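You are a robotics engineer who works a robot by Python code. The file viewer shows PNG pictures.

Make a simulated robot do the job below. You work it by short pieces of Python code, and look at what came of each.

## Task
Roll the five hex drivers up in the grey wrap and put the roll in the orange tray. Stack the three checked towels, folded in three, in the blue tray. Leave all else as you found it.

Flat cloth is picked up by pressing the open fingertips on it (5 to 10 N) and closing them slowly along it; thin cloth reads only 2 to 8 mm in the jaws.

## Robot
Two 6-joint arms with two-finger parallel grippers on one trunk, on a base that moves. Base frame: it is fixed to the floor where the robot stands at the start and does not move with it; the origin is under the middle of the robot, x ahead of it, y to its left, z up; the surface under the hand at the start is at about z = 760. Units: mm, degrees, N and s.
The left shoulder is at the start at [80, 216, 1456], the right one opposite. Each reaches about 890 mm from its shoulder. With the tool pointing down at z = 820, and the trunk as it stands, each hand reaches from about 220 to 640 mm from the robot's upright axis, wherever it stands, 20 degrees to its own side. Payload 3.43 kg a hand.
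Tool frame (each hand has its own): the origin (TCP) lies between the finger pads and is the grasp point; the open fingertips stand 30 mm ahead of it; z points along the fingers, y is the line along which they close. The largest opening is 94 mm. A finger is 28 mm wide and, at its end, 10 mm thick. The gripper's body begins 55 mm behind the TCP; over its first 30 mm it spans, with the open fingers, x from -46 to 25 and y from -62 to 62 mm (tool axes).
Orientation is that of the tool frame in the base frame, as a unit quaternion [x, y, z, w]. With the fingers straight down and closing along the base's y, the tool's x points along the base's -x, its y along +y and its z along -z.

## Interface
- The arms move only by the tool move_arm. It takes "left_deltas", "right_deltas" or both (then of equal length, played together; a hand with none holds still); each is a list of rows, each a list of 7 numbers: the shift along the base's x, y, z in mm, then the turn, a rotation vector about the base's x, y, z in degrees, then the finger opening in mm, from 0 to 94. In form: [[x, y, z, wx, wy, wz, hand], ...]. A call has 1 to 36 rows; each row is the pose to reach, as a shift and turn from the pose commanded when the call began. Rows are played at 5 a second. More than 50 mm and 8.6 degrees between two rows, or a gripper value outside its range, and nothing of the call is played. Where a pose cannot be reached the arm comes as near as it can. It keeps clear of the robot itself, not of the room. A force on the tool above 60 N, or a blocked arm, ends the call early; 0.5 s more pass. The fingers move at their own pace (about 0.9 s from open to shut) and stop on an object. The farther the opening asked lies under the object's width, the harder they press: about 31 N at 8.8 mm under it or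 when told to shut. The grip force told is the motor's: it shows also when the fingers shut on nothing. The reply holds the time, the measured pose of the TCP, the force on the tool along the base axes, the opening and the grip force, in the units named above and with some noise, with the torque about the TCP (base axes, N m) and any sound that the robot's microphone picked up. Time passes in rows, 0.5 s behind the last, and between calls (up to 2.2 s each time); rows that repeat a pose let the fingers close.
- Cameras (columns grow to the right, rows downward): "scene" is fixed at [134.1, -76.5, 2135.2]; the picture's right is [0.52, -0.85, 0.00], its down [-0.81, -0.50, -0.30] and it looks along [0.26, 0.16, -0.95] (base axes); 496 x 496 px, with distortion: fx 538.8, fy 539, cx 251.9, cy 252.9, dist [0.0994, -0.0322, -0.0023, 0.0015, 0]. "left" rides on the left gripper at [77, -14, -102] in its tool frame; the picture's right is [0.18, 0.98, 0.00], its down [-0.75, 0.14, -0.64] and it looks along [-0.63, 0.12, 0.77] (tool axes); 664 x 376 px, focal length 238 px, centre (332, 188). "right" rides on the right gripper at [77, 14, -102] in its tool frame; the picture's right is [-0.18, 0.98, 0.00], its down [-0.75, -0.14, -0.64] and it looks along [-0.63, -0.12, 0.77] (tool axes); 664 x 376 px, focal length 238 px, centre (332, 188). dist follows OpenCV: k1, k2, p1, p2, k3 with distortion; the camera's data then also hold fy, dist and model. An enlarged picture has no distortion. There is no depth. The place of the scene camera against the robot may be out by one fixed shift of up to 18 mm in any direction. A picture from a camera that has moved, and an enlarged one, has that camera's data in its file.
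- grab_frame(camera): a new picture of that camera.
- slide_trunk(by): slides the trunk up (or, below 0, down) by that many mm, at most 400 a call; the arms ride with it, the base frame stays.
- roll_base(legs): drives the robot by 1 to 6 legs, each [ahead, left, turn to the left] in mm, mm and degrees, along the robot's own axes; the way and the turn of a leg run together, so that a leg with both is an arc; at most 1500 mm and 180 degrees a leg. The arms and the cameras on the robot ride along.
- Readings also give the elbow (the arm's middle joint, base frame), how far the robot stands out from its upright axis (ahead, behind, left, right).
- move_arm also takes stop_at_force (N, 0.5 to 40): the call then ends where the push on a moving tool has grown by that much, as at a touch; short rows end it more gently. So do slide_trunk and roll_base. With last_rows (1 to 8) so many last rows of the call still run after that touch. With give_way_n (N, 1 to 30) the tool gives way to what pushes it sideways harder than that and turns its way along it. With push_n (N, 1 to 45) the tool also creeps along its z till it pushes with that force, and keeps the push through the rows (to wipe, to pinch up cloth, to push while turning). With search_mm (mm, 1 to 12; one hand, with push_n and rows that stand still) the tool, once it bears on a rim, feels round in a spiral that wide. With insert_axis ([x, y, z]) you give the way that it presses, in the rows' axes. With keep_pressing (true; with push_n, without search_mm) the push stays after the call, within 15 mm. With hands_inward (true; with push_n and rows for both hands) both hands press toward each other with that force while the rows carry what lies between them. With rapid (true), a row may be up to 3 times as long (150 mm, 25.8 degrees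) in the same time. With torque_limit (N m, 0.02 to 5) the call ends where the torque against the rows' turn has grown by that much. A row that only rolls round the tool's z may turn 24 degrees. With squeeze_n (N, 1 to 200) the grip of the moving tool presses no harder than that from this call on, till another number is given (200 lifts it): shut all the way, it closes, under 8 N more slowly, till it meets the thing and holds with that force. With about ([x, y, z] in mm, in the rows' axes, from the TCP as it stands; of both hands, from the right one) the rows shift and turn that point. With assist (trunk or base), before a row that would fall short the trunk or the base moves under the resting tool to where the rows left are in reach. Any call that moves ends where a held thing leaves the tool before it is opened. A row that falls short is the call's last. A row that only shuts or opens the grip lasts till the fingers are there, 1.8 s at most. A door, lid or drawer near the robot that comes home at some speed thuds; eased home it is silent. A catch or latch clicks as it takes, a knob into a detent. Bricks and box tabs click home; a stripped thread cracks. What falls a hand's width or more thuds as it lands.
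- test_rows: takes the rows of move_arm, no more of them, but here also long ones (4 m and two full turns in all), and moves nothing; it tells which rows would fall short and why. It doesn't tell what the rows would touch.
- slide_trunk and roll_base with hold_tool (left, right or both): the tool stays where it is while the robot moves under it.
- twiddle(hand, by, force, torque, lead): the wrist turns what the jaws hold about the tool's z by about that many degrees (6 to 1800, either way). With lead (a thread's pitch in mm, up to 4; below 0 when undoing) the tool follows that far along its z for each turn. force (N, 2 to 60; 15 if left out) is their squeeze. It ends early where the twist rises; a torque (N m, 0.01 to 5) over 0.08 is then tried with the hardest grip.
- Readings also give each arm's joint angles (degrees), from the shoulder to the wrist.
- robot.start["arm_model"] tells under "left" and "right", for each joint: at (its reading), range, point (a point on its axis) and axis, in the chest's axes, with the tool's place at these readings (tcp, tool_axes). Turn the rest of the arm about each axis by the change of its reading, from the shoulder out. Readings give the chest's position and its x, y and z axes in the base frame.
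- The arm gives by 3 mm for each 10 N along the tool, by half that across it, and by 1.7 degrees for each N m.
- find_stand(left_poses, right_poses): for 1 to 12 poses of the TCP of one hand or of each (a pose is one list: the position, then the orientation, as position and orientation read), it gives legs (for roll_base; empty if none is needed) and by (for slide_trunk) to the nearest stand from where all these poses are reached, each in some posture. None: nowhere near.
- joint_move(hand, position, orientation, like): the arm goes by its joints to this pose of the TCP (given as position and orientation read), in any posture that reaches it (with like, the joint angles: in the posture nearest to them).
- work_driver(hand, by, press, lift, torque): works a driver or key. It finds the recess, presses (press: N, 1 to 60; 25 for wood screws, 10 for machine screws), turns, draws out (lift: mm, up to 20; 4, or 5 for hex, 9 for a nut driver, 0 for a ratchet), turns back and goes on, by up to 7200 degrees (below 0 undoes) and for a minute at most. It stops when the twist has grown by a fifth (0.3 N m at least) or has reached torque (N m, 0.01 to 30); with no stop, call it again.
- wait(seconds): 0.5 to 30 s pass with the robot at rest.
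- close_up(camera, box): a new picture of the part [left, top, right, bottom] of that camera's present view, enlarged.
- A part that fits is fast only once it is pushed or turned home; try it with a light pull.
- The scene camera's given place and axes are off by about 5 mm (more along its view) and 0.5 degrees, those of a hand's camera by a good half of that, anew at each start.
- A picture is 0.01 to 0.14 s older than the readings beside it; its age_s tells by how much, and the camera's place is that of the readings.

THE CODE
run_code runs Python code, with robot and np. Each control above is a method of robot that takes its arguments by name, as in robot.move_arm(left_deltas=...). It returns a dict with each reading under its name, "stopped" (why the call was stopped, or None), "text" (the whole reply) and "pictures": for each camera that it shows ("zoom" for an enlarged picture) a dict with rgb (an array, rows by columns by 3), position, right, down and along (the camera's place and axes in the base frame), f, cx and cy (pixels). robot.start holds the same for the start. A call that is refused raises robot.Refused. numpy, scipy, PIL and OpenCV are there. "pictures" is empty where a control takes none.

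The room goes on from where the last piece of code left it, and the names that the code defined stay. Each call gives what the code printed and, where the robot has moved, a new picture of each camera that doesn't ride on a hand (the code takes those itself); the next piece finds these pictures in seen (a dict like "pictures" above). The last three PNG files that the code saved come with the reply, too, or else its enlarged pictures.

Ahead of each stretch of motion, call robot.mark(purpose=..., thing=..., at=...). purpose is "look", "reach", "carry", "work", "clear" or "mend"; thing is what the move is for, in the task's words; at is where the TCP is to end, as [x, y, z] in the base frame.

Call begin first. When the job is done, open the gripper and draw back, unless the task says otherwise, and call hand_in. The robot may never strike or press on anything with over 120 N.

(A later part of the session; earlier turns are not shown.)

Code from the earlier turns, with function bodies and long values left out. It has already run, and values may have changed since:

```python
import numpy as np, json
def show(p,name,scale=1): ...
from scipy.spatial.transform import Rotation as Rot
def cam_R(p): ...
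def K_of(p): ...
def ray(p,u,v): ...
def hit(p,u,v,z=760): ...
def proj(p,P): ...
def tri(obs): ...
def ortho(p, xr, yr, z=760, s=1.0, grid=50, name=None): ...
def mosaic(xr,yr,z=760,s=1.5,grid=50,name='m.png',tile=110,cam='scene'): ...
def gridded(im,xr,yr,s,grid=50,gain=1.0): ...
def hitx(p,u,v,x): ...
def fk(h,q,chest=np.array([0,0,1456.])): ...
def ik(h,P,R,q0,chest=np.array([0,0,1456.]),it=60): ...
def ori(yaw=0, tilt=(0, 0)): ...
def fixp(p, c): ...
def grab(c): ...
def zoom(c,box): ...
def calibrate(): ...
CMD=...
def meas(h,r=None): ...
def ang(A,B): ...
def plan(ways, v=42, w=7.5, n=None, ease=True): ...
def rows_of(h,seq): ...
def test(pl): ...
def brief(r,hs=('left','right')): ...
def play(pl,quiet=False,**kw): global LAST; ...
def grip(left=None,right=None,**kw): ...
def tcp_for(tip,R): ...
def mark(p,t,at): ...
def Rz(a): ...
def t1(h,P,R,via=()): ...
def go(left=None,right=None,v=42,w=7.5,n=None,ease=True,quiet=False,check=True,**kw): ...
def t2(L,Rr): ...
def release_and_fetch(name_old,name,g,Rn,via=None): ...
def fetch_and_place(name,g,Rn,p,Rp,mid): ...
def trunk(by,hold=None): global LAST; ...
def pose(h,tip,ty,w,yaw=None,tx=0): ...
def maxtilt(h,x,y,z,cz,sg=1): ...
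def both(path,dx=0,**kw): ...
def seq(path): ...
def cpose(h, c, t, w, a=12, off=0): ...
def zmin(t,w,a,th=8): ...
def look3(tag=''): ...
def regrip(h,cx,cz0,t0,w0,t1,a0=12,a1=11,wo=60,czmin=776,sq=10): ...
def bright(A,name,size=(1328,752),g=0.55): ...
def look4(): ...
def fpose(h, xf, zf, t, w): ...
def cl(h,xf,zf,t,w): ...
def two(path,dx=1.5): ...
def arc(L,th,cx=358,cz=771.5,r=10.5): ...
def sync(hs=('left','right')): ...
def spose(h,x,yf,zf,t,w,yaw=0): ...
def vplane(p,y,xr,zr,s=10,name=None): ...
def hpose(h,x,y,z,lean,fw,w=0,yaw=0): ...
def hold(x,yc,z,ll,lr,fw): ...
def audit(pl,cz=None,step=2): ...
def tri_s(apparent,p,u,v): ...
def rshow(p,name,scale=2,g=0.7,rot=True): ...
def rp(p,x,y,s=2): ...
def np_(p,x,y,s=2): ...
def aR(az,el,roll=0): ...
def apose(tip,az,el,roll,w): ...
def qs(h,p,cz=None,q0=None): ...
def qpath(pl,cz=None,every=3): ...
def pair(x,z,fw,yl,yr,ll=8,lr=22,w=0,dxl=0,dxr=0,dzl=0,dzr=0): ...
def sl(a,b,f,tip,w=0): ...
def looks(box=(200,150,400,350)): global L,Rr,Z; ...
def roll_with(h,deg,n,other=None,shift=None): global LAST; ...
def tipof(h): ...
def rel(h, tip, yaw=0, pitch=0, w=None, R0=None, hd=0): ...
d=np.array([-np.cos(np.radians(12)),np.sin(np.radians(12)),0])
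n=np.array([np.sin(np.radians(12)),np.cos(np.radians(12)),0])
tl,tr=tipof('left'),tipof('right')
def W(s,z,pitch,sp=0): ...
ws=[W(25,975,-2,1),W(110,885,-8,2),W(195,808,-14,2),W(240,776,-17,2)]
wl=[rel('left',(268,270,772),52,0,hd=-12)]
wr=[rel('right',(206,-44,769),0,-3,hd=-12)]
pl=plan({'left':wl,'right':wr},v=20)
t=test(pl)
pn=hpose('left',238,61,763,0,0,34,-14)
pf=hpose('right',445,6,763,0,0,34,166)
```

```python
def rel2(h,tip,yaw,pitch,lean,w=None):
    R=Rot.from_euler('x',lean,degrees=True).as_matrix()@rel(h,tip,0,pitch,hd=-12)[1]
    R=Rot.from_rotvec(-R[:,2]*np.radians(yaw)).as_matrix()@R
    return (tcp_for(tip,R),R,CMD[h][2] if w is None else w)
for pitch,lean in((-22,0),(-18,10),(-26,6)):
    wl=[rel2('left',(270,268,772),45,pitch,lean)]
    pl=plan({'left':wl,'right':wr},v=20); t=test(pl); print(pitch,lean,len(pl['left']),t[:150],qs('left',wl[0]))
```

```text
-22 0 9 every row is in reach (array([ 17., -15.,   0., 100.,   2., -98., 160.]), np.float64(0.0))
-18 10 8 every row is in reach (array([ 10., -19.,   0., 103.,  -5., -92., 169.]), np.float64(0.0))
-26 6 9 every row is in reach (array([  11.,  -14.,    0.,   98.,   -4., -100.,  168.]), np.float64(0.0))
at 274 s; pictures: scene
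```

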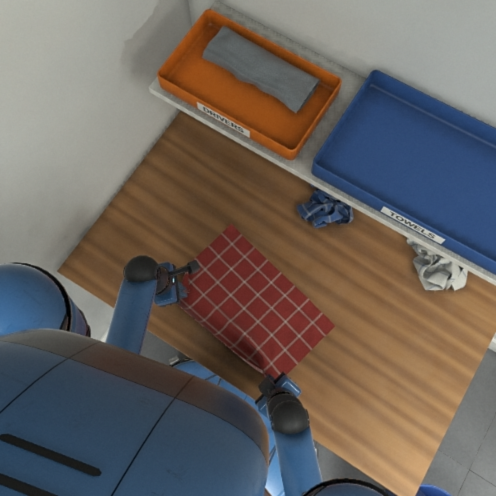

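```python
wl=[rel2('left',(270,268,772),45,-22,0)]
mark('work','red checked towel',wl[0][0])
go(left=wl,right=wr,v=20)
L=grab('left'); rshow(L,'l.png',2,0.7)
Rr=grab('right'); rshow(Rr,'r.png',2,0.7)
m=mosaic((150,600),(-220,380),762,s=1.8,name='m.png')
```

```text
left [277.8 271.1 800.5] F [ 1.7 -0.7 -0.7] w 4.9 g 30.8 q [ 17. -15.   0. 100.   2. -98. 161.]
  right [201.3 -53.4 798.3] F [ 3.2 -3.4  8.7] w 2.0 g 30.9 q [-50. -35.   0. 109.   4. -51. -30.]
  t 276.3 chest z 1426.8 stopped None ["left joints allow a turn about the tool's z of: [330.0, -10.0]", "right joints allow a turn about the tool's z of: [40.0, -140.0]"]
at 286 s; pictures: scene, l.png, r.png, m.png
```

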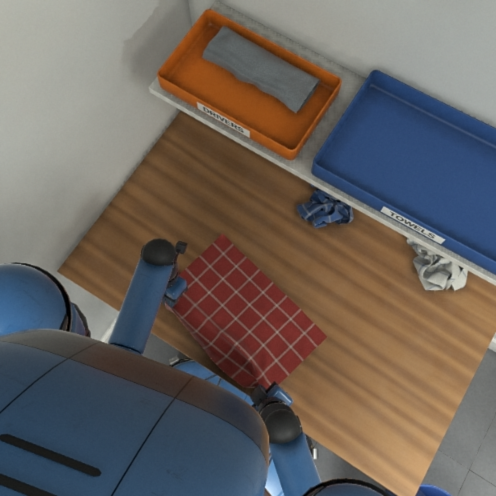

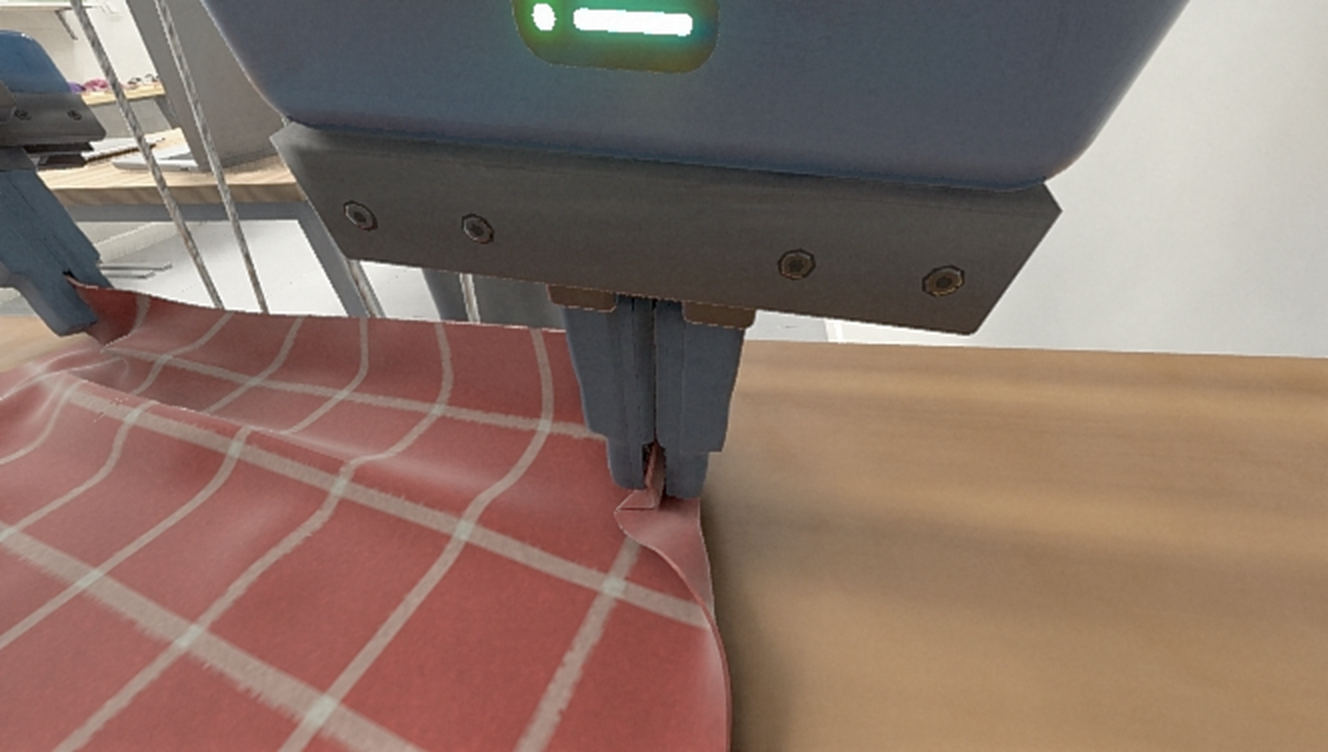

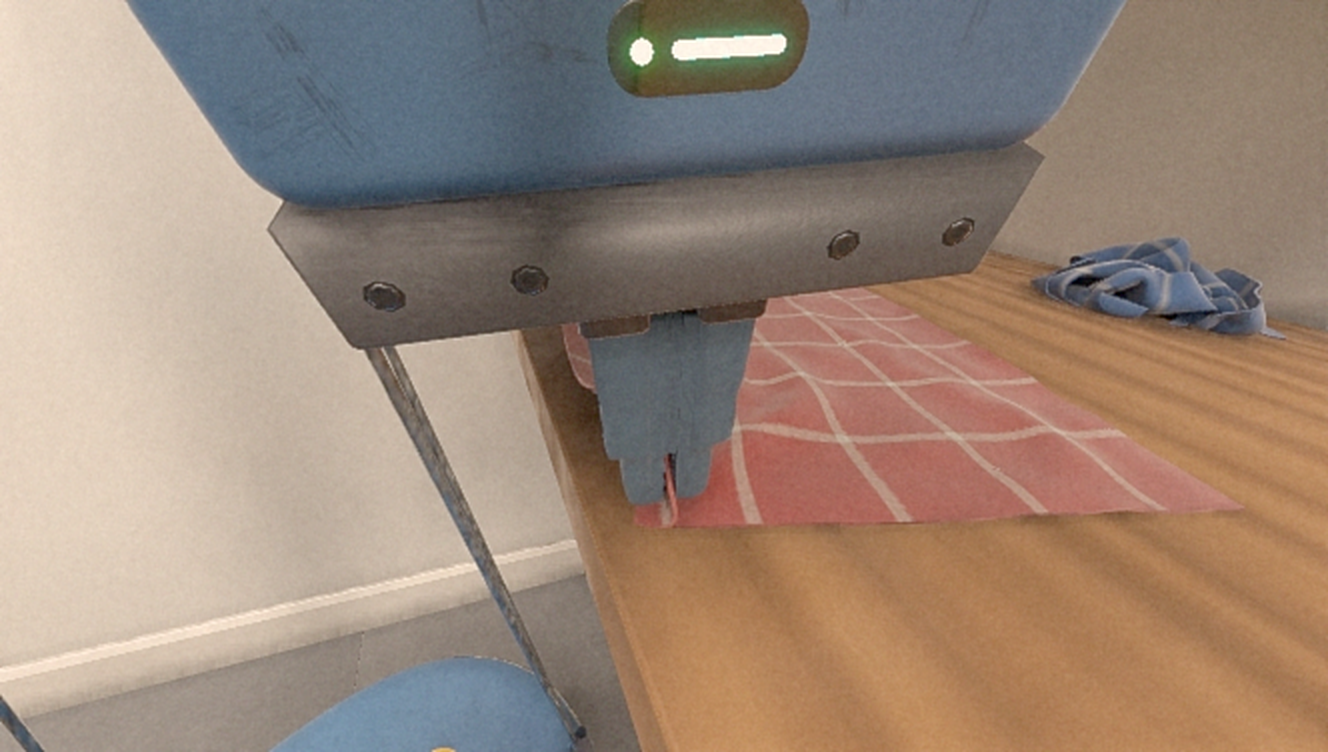

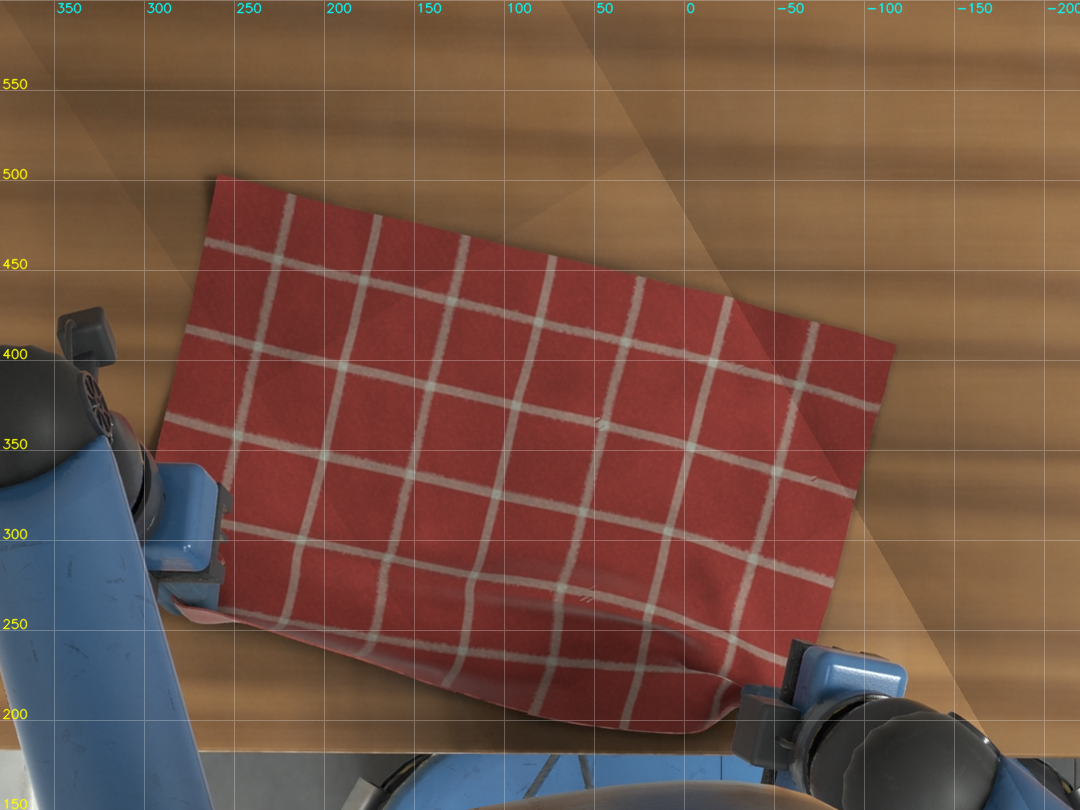

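```python
mark('clear','red checked towel',CMD['left'][0]+[0,60,30])
tl,tr=tipof('left'),tipof('right')
go(left=[rel('left',tl,w=24),rel('left',tl+[2,45,-3],w=26),rel('left',tl+[25,70,35],w=30)],
   right=[rel('right',tr+[0,0,3],w=24),rel('right',tr+[0,-32,10],w=26),rel('right',tr+[30,-55,45],w=30)],v=20)
L=grab('left'); rshow(L,'l.png',2,0.7)
Rr=grab('right'); rshow(Rr,'r.png',2,0.7)
m=mosaic((120,600),(-220,380),762,s=1.8,name='m.png')
```

```text
left [302.9 340.7 835.8] F [-0.8  0.1 -2. ] w 29.0 g 0.2 q [  29.   -8.    0.  100.   -1. -105.  149.]
  right [ 230.1 -109.3  841.2] F [ 0.  -1.1  0.9] w 30.0 g 0.0 q [-19. -38.   0. 118.  16. -63. -66.]
  t 288.6 chest z 1426.8 stopped None ["left joints allow a turn about the tool's z of: [320.0, -20.0]", "right joints allow a turn about the tool's z of: [230.0, -100.0]"]
at 289 s; pictures: scene, l.png, r.png, m.png
```

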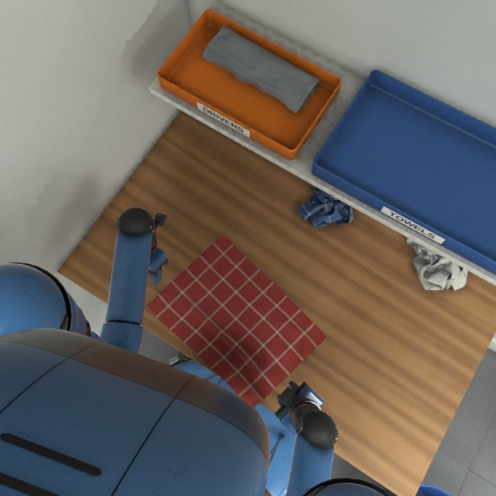

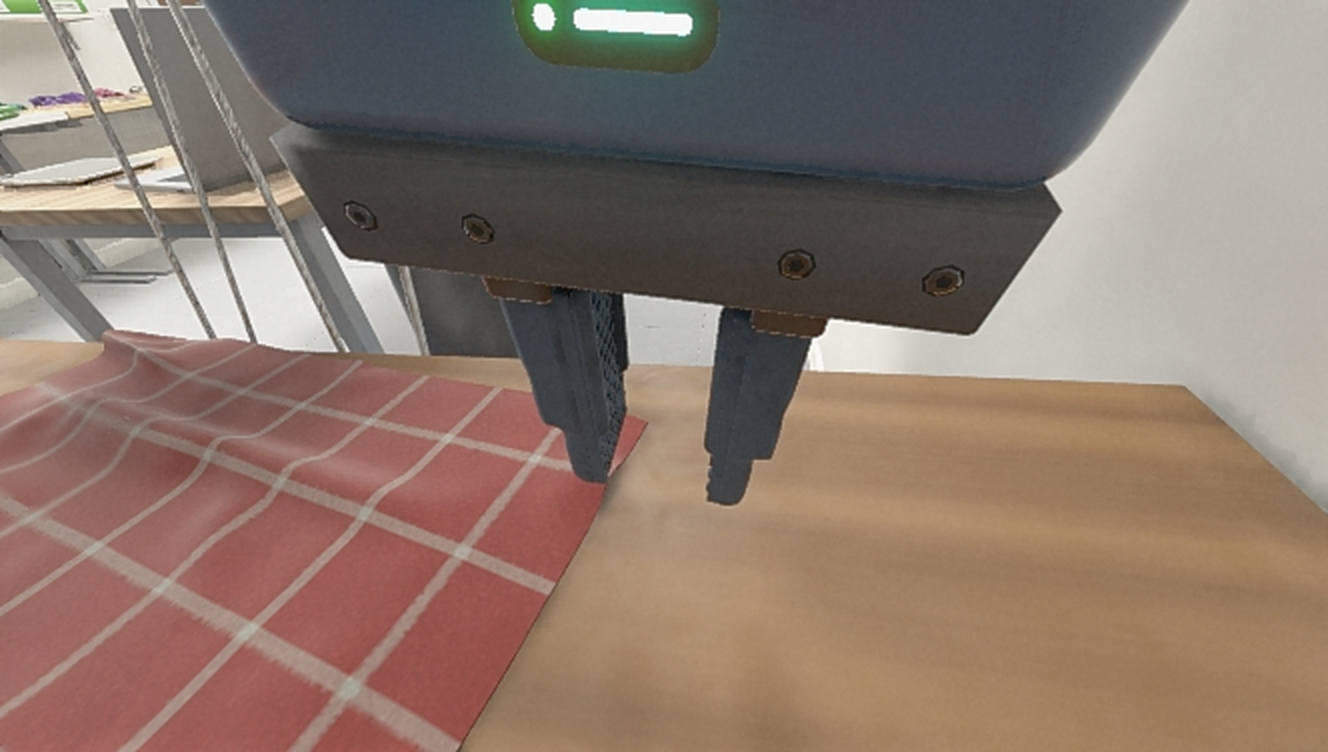

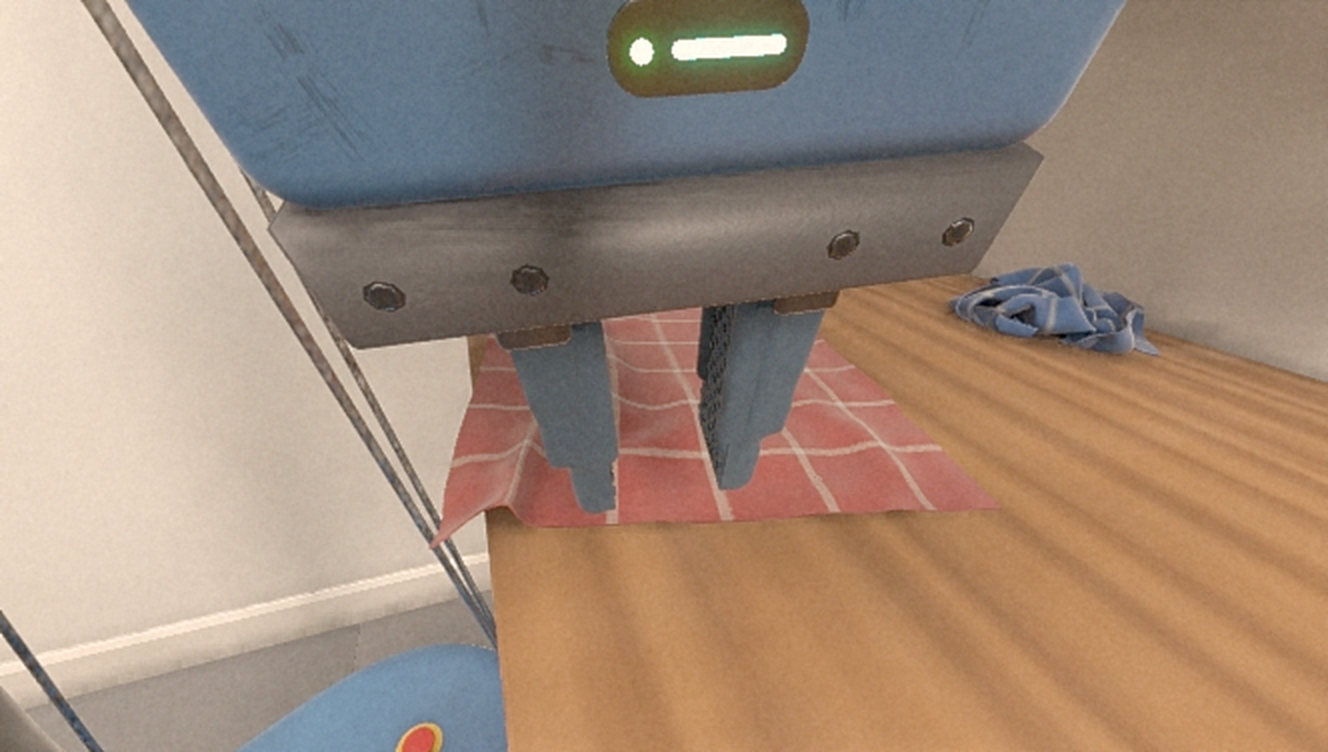

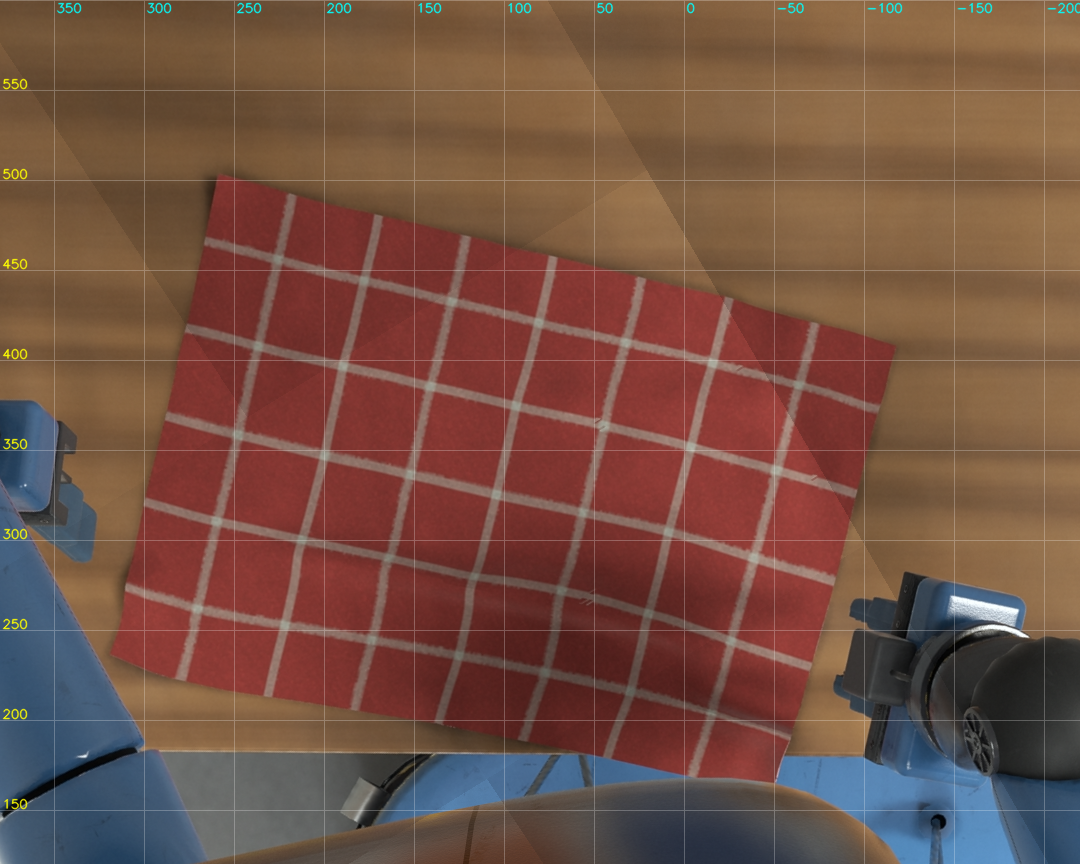

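```python
YW=-14
def vp(h,x,y,z,w,yaw,fw=0): return hpose(h,x,y,z,0,fw,w,yaw)
pn=vp('left',222,60,765,44,YW); pf=vp('right',414,12,765,44,YW+180)
ways={'left':[vp('left',300,290,825,34,125,-6),vp('left',280,190,825,40,70,-3),vp('left',240,85,800,44,10),pn],
      'right':[hpose('right',275,-105,825,15,5,34,100),hpose('right',340,-65,825,8,3,40,125),vp('right',402,-2,800,44,155),pf]}
pl=plan(ways,v=[40,40,40,18],w=8.2); t=test(pl); print(len(pl['left']),t); audit(pl); qpath(pl,every=6)
```

```text
25 left hand would fall short: row 24 (row 24: joint 6 at its end (1 is at the shoulder); short by 11.0 mm and 214.0 degrees; another posture of the arm reaches the last pose; with assist the robot looks for a place from which the rows are in reach)
  left least clearance (47, 24, 'hand', [222.0, 60.0, 865.0], 700) max y 404
  right least clearance (47, 24, 'hand', [414.0, 12.0, 865.0], 700) max y 70
  left 0 [  28.   -9.    0.  101.   -1. -105.  145.] 0.0
  left 6 [  17.  -16.    0.  111.   -2. -101.  108.] 0.0
  left 12 [ -3. -22.   0. 115.   0. -97.  81.] 0.0
  left 18 [-30. -24.   0. 115.   0. -92.  60.] 0.0
  left 24 [-48. -22.   0. 104.   0. -83.  34.] 0.0
  right 0 [-18. -37.   0. 119.  17. -65. -68.] 0.0
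  right 6 [-16. -28.   0. 118.  13. -81. -86.] 0.0
  right 12 [-24. -15.   0. 110.   7. -88. -97.] 0.0
  right 18 [ -31.   -0.    0.   94.    2.  -92. -114.] 0.0
  right 24 [ -34.    9.    0.   74.    0.  -83. -132.] 0.0
at 289 s; pictures: scene
```

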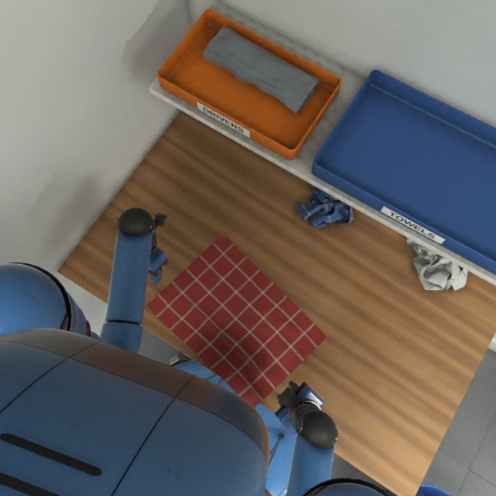

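```python
def rows_of(h,s):
    P0,R0,_=CMD[h];out=[];prev=np.zeros(3)
    for P,R,w in s:
        v=Rot.from_matrix(R@R0.T).as_rotvec(degrees=True);a=np.linalg.norm(v)
        if a>1e-6:
            v2=v*(1-360/a)
            if np.linalg.norm(v2-prev)<np.linalg.norm(v-prev): v=v2
        prev=v;out.append([float(x) for x in (*(P-P0),*v,min(94,max(0,w)))])
    return out
print(test(pl))
```

```text
every row is in reach
at 289 s; pictures: scene
```

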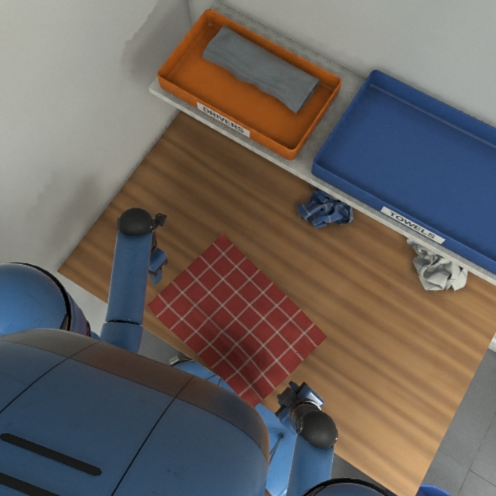

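```python
mark('reach','red checked towel',pn[0])
play(pl)
L=grab('left'); rshow(L,'l.png',2,0.7)
Rr=grab('right'); rshow(Rr,'r.png',2,0.7)
```

```text
left [223.4  59.8 794.3] F [0.8 1.5 0.3] w 43.9 g 0.0 q [-47. -22.   0. 104.   0. -83.  33.]
  right [414.   12.6 793.8] F [-0.3 -2.2  1.8] w 42.0 g 0.1 q [ -34.    9.    0.   74.    0.  -83. -132.]
  t 294.0 chest z 1426.8 stopped None ["left joints allow a turn about the tool's z of: [200.0, -130.0]", "right joints allow a turn about the tool's z of: [300.0, -40.0]"]
at 294 s; pictures: scene, l.png, r.png
```

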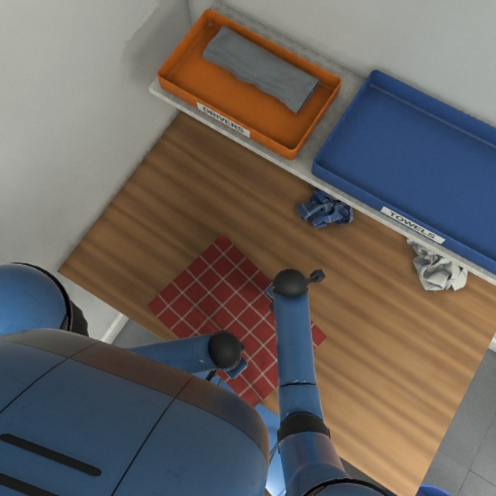

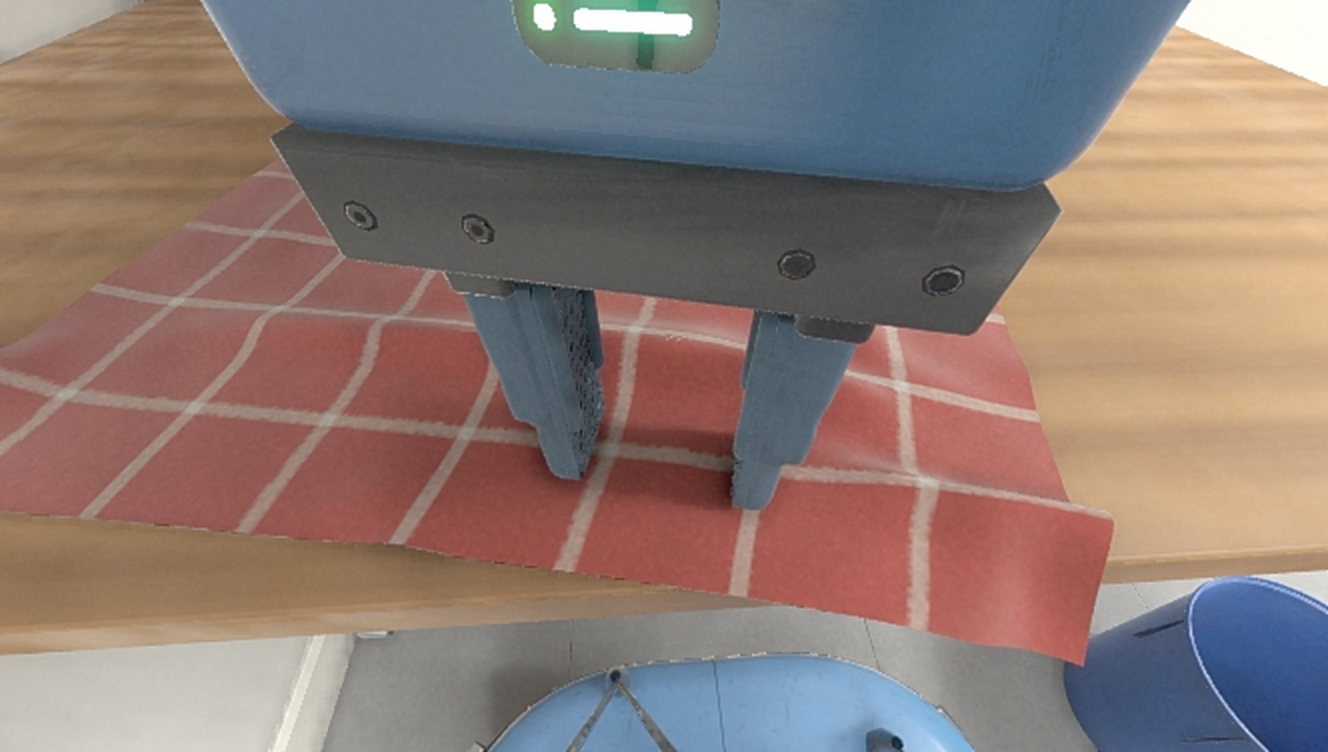

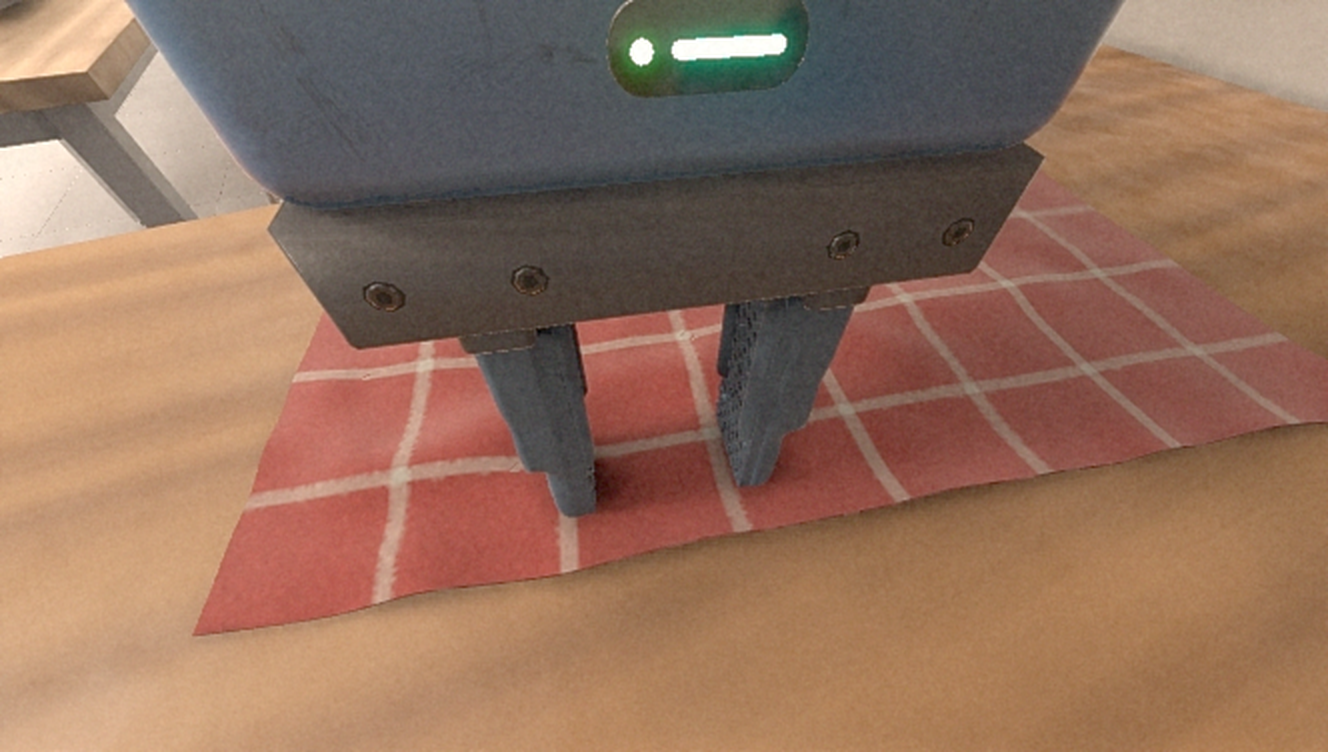

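```python
def pinch(hs,w0,push=7,step=6,wait=2):
    ws=[w0]*wait+list(np.arange(w0-step,3,-step))+[0,0]
    return play({h:[(CMD[h][0],CMD[h][1],w) for w in ws] for h in hs},push_n=push)
mark('work','red checked towel',CMD['left'][0])
pinch(('left','right'),44)
L=grab('left'); rshow(L,'l.png',2,0.7)
Rr=grab('right'); rshow(Rr,'r.png',2,0.7)
```

```text
left [223.2  58.6 791.6] F [1.  1.2 8.6] w 2.3 g 24.6 q [-48. -21.   0. 104.  -0. -82.  34.]
  right [413.7  11.7 791.3] F [ 1.1 -3.2  6.8] w 2.3 g 21.5 q [ -34.    9.    0.   74.    0.  -82. -132.]
  t 298.3 chest z 1426.9 stopped None ["left joints allow a turn about the tool's z of: [200.0, -130.0]", "right joints allow a turn about the tool's z of: [300.0, -40.0]"]
at 298 s; pictures: scene, l.png, r.png
```

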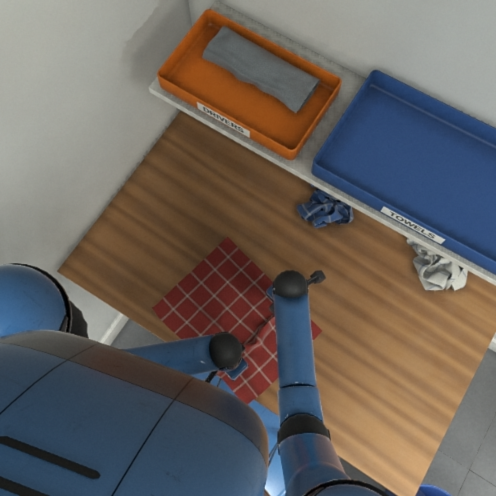

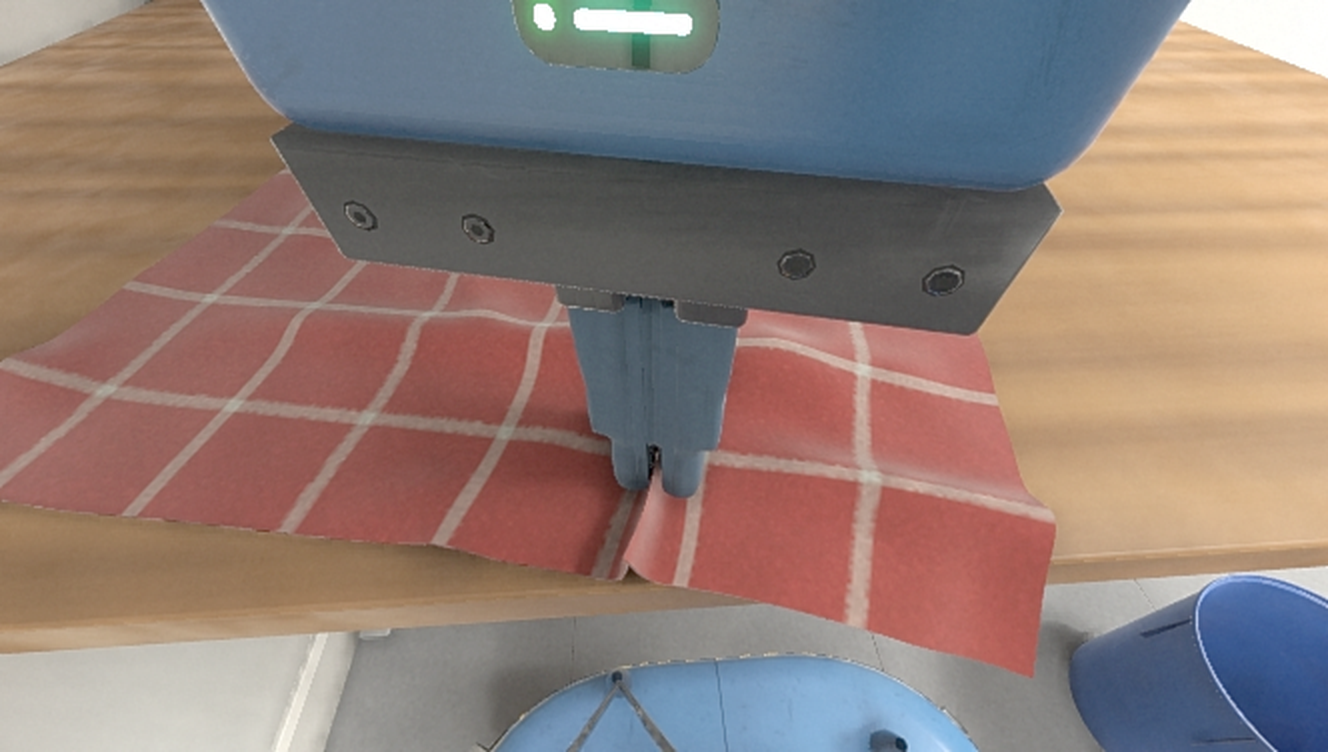

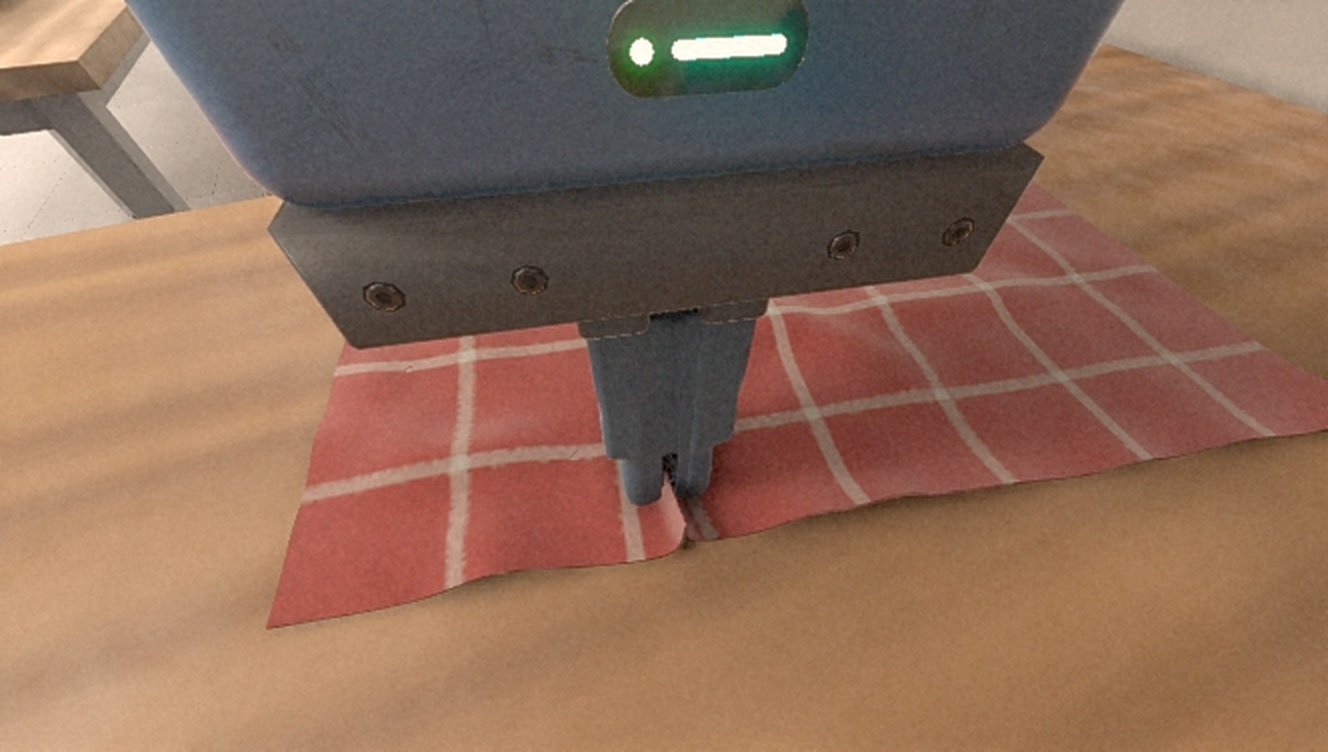

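```python
def PP(c,psi,fw,D,lean=0,w=0):
    Q=Rot.from_euler('z',psi,degrees=True).as_matrix();out=[]
    for h,s in(('left',1),('right',-1)):
        R=Q@hpose(h,0,0,0,lean,fw,w,-90*s)[1];tip=np.array(c,float)+Q@[0,s*D/2,0]
        out.append((tcp_for(tip,R),R,w))
    return out
def plan2(ws,**k): return plan({'left':[a for a,b in ws],'right':[b for a,b in ws]},**k)
def run2(ws,purpose,thing,v=42,w=7.5,dry=False,**kw):
    pl=plan2(ws,v=v,w=w); t=test(pl); print(len(pl['left']),t); audit(pl)
    if dry: qpath(pl,every=4); return pl
    if 'every row is in reach' not in t: raise RuntimeError('reach')
    mark(purpose,thing,pl['left'][-1][0]); return play(pl,**kw)
tl,tr=tipof('left'),tipof('right'); print(tl,tr,np.linalg.norm(tl-tr))
c=(tl+tr)/2
ws=[PP(c+[4,6,40],75,0,198),PP((365,45,900),55,8,200),PP((450,-10,1010),22,20,201),PP((515,-75,1110),0,32,201)]
run2(ws,'carry','red checked towel',v=[25,40,42,42])
sync()
looks((260,190,420,350))
```

```text
[223.2  58.6 761.6] [413.7  11.7 761.3] 196.18855726061088
14 every row is in reach
  left least clearance (55, 0, 'hand', [224.0, 61.0, 873.0], 700) max y 340
  right least clearance (55, 0, 'hand', [414.0, 14.0, 873.0], 700) max y 74
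  left [ 500.2   26.9 1132.2] F [ 0.4  1.1 -0.9] w 2.3 g 24.6 q [ -31.   15.    0.  124.  -18. -111.  -69.]
  right [ 499.5 -175.  1132.6] F [-0.6  0.   1.1] w 2.3 g 21.8 q [  -7.    9.    0.  134.   -4. -111.  -85.]
  t 302.3 chest z 1426.8 stopped None ["left joints allow a turn about the tool's z of: [100.0, -240.0]", "right joints allow a turn about the tool's z of: [250.0, -80.0]"]
  sync left [ 1.1  1.4 -3.2]
  sync right [ 0.4  0.5 -2.8]
at 305 s; pictures: scene, l.png, r.png, z.png
```

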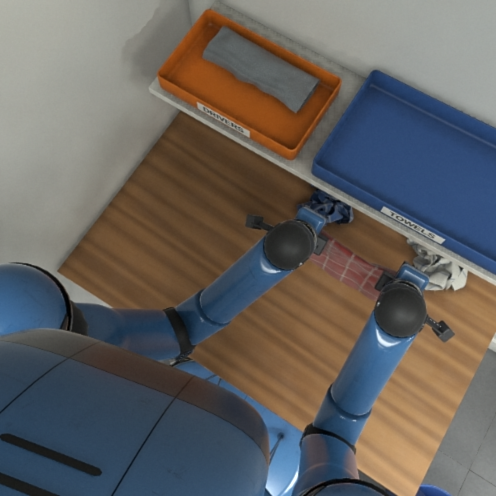

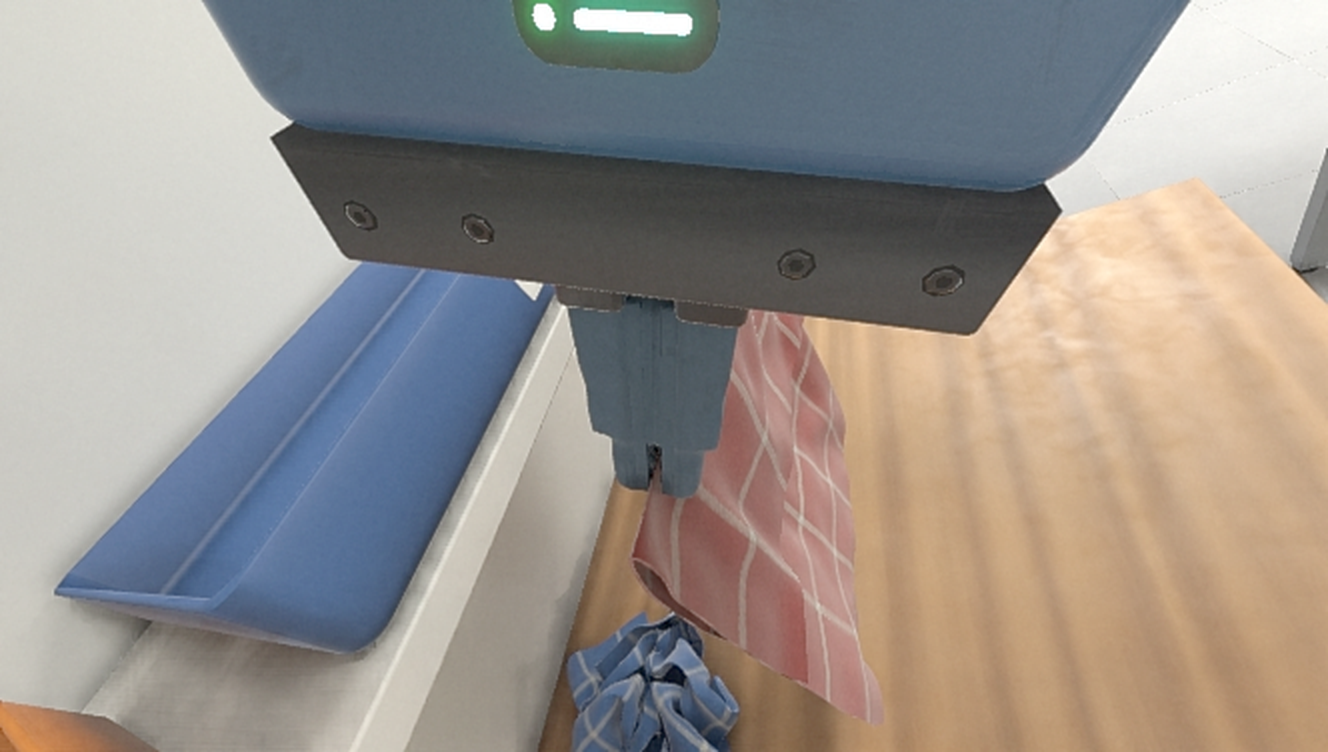

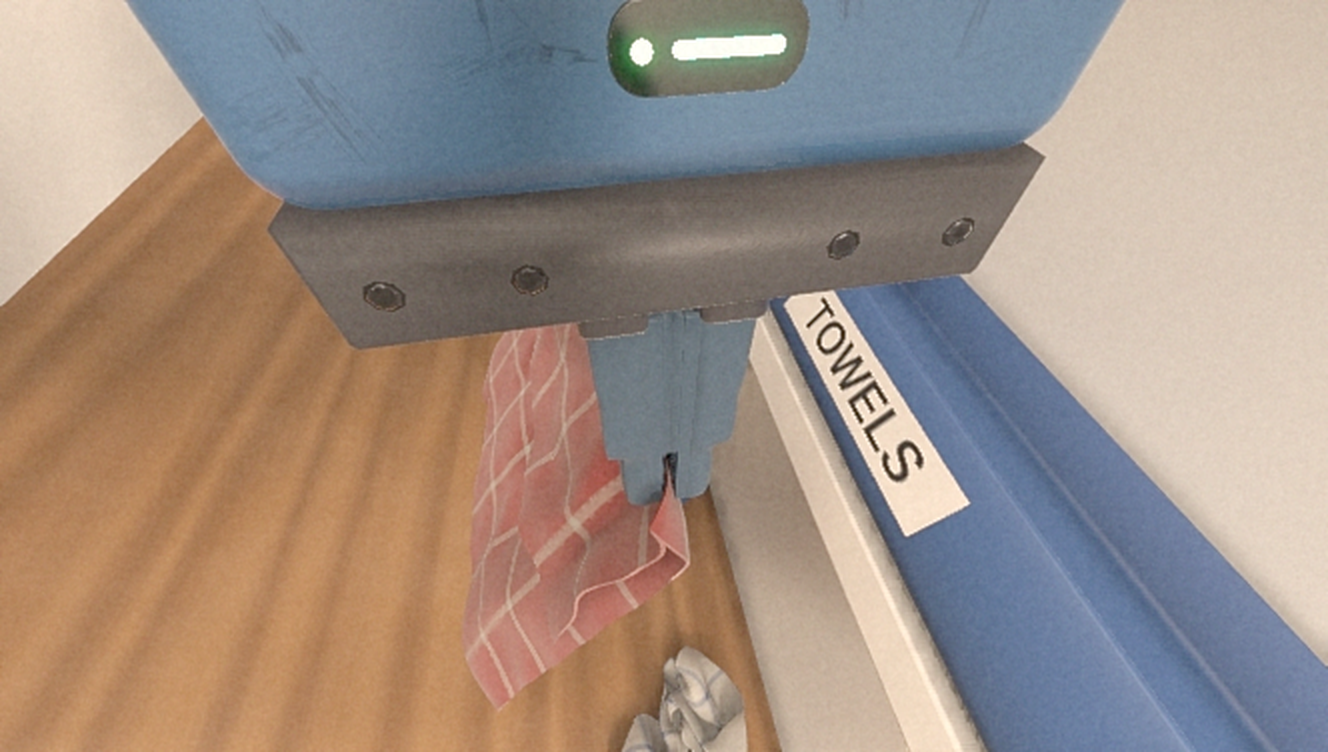

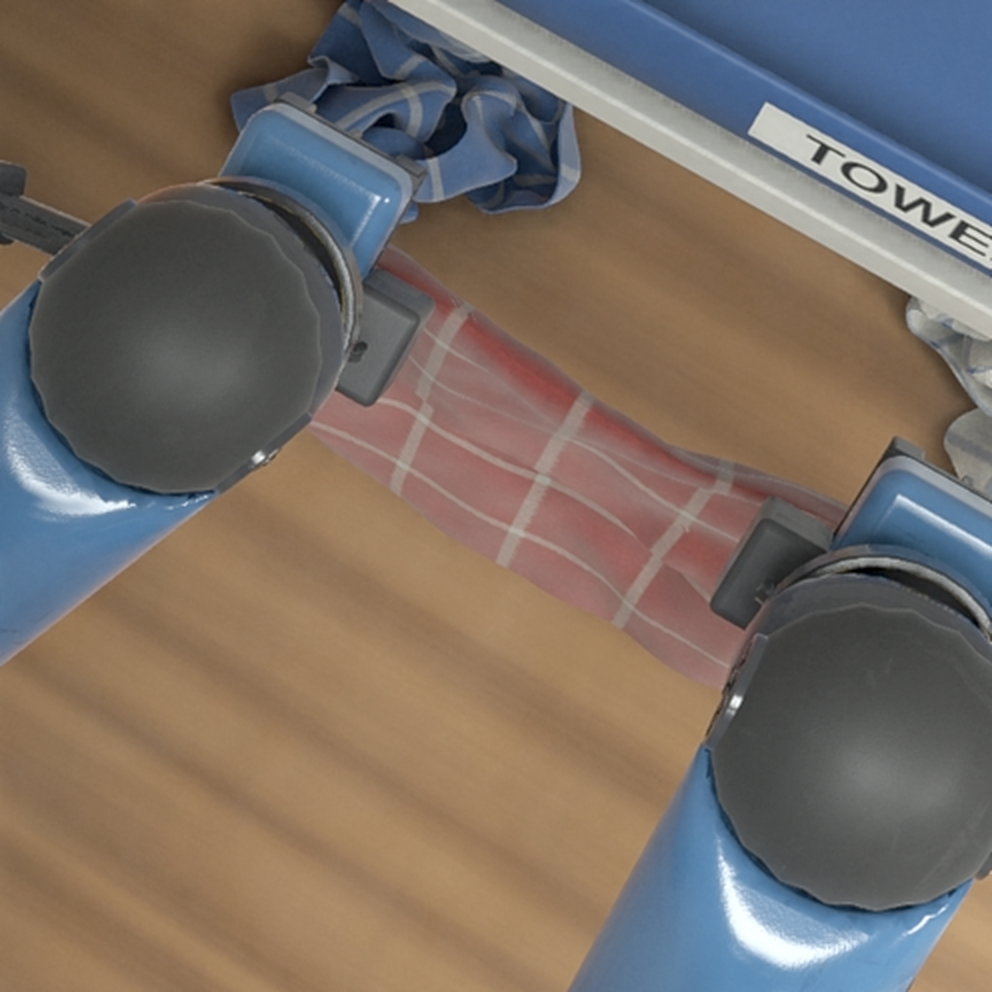

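```python
T=zoom('scene',(300,55,450,205)); rshow(T,'z.png',2,0.6,False)
LA=zoom('left',(440,30,664,260)); rshow(LA,'l.png',2,0.6)
```

```text
at 305 s; pictures: z.png, l.png
```

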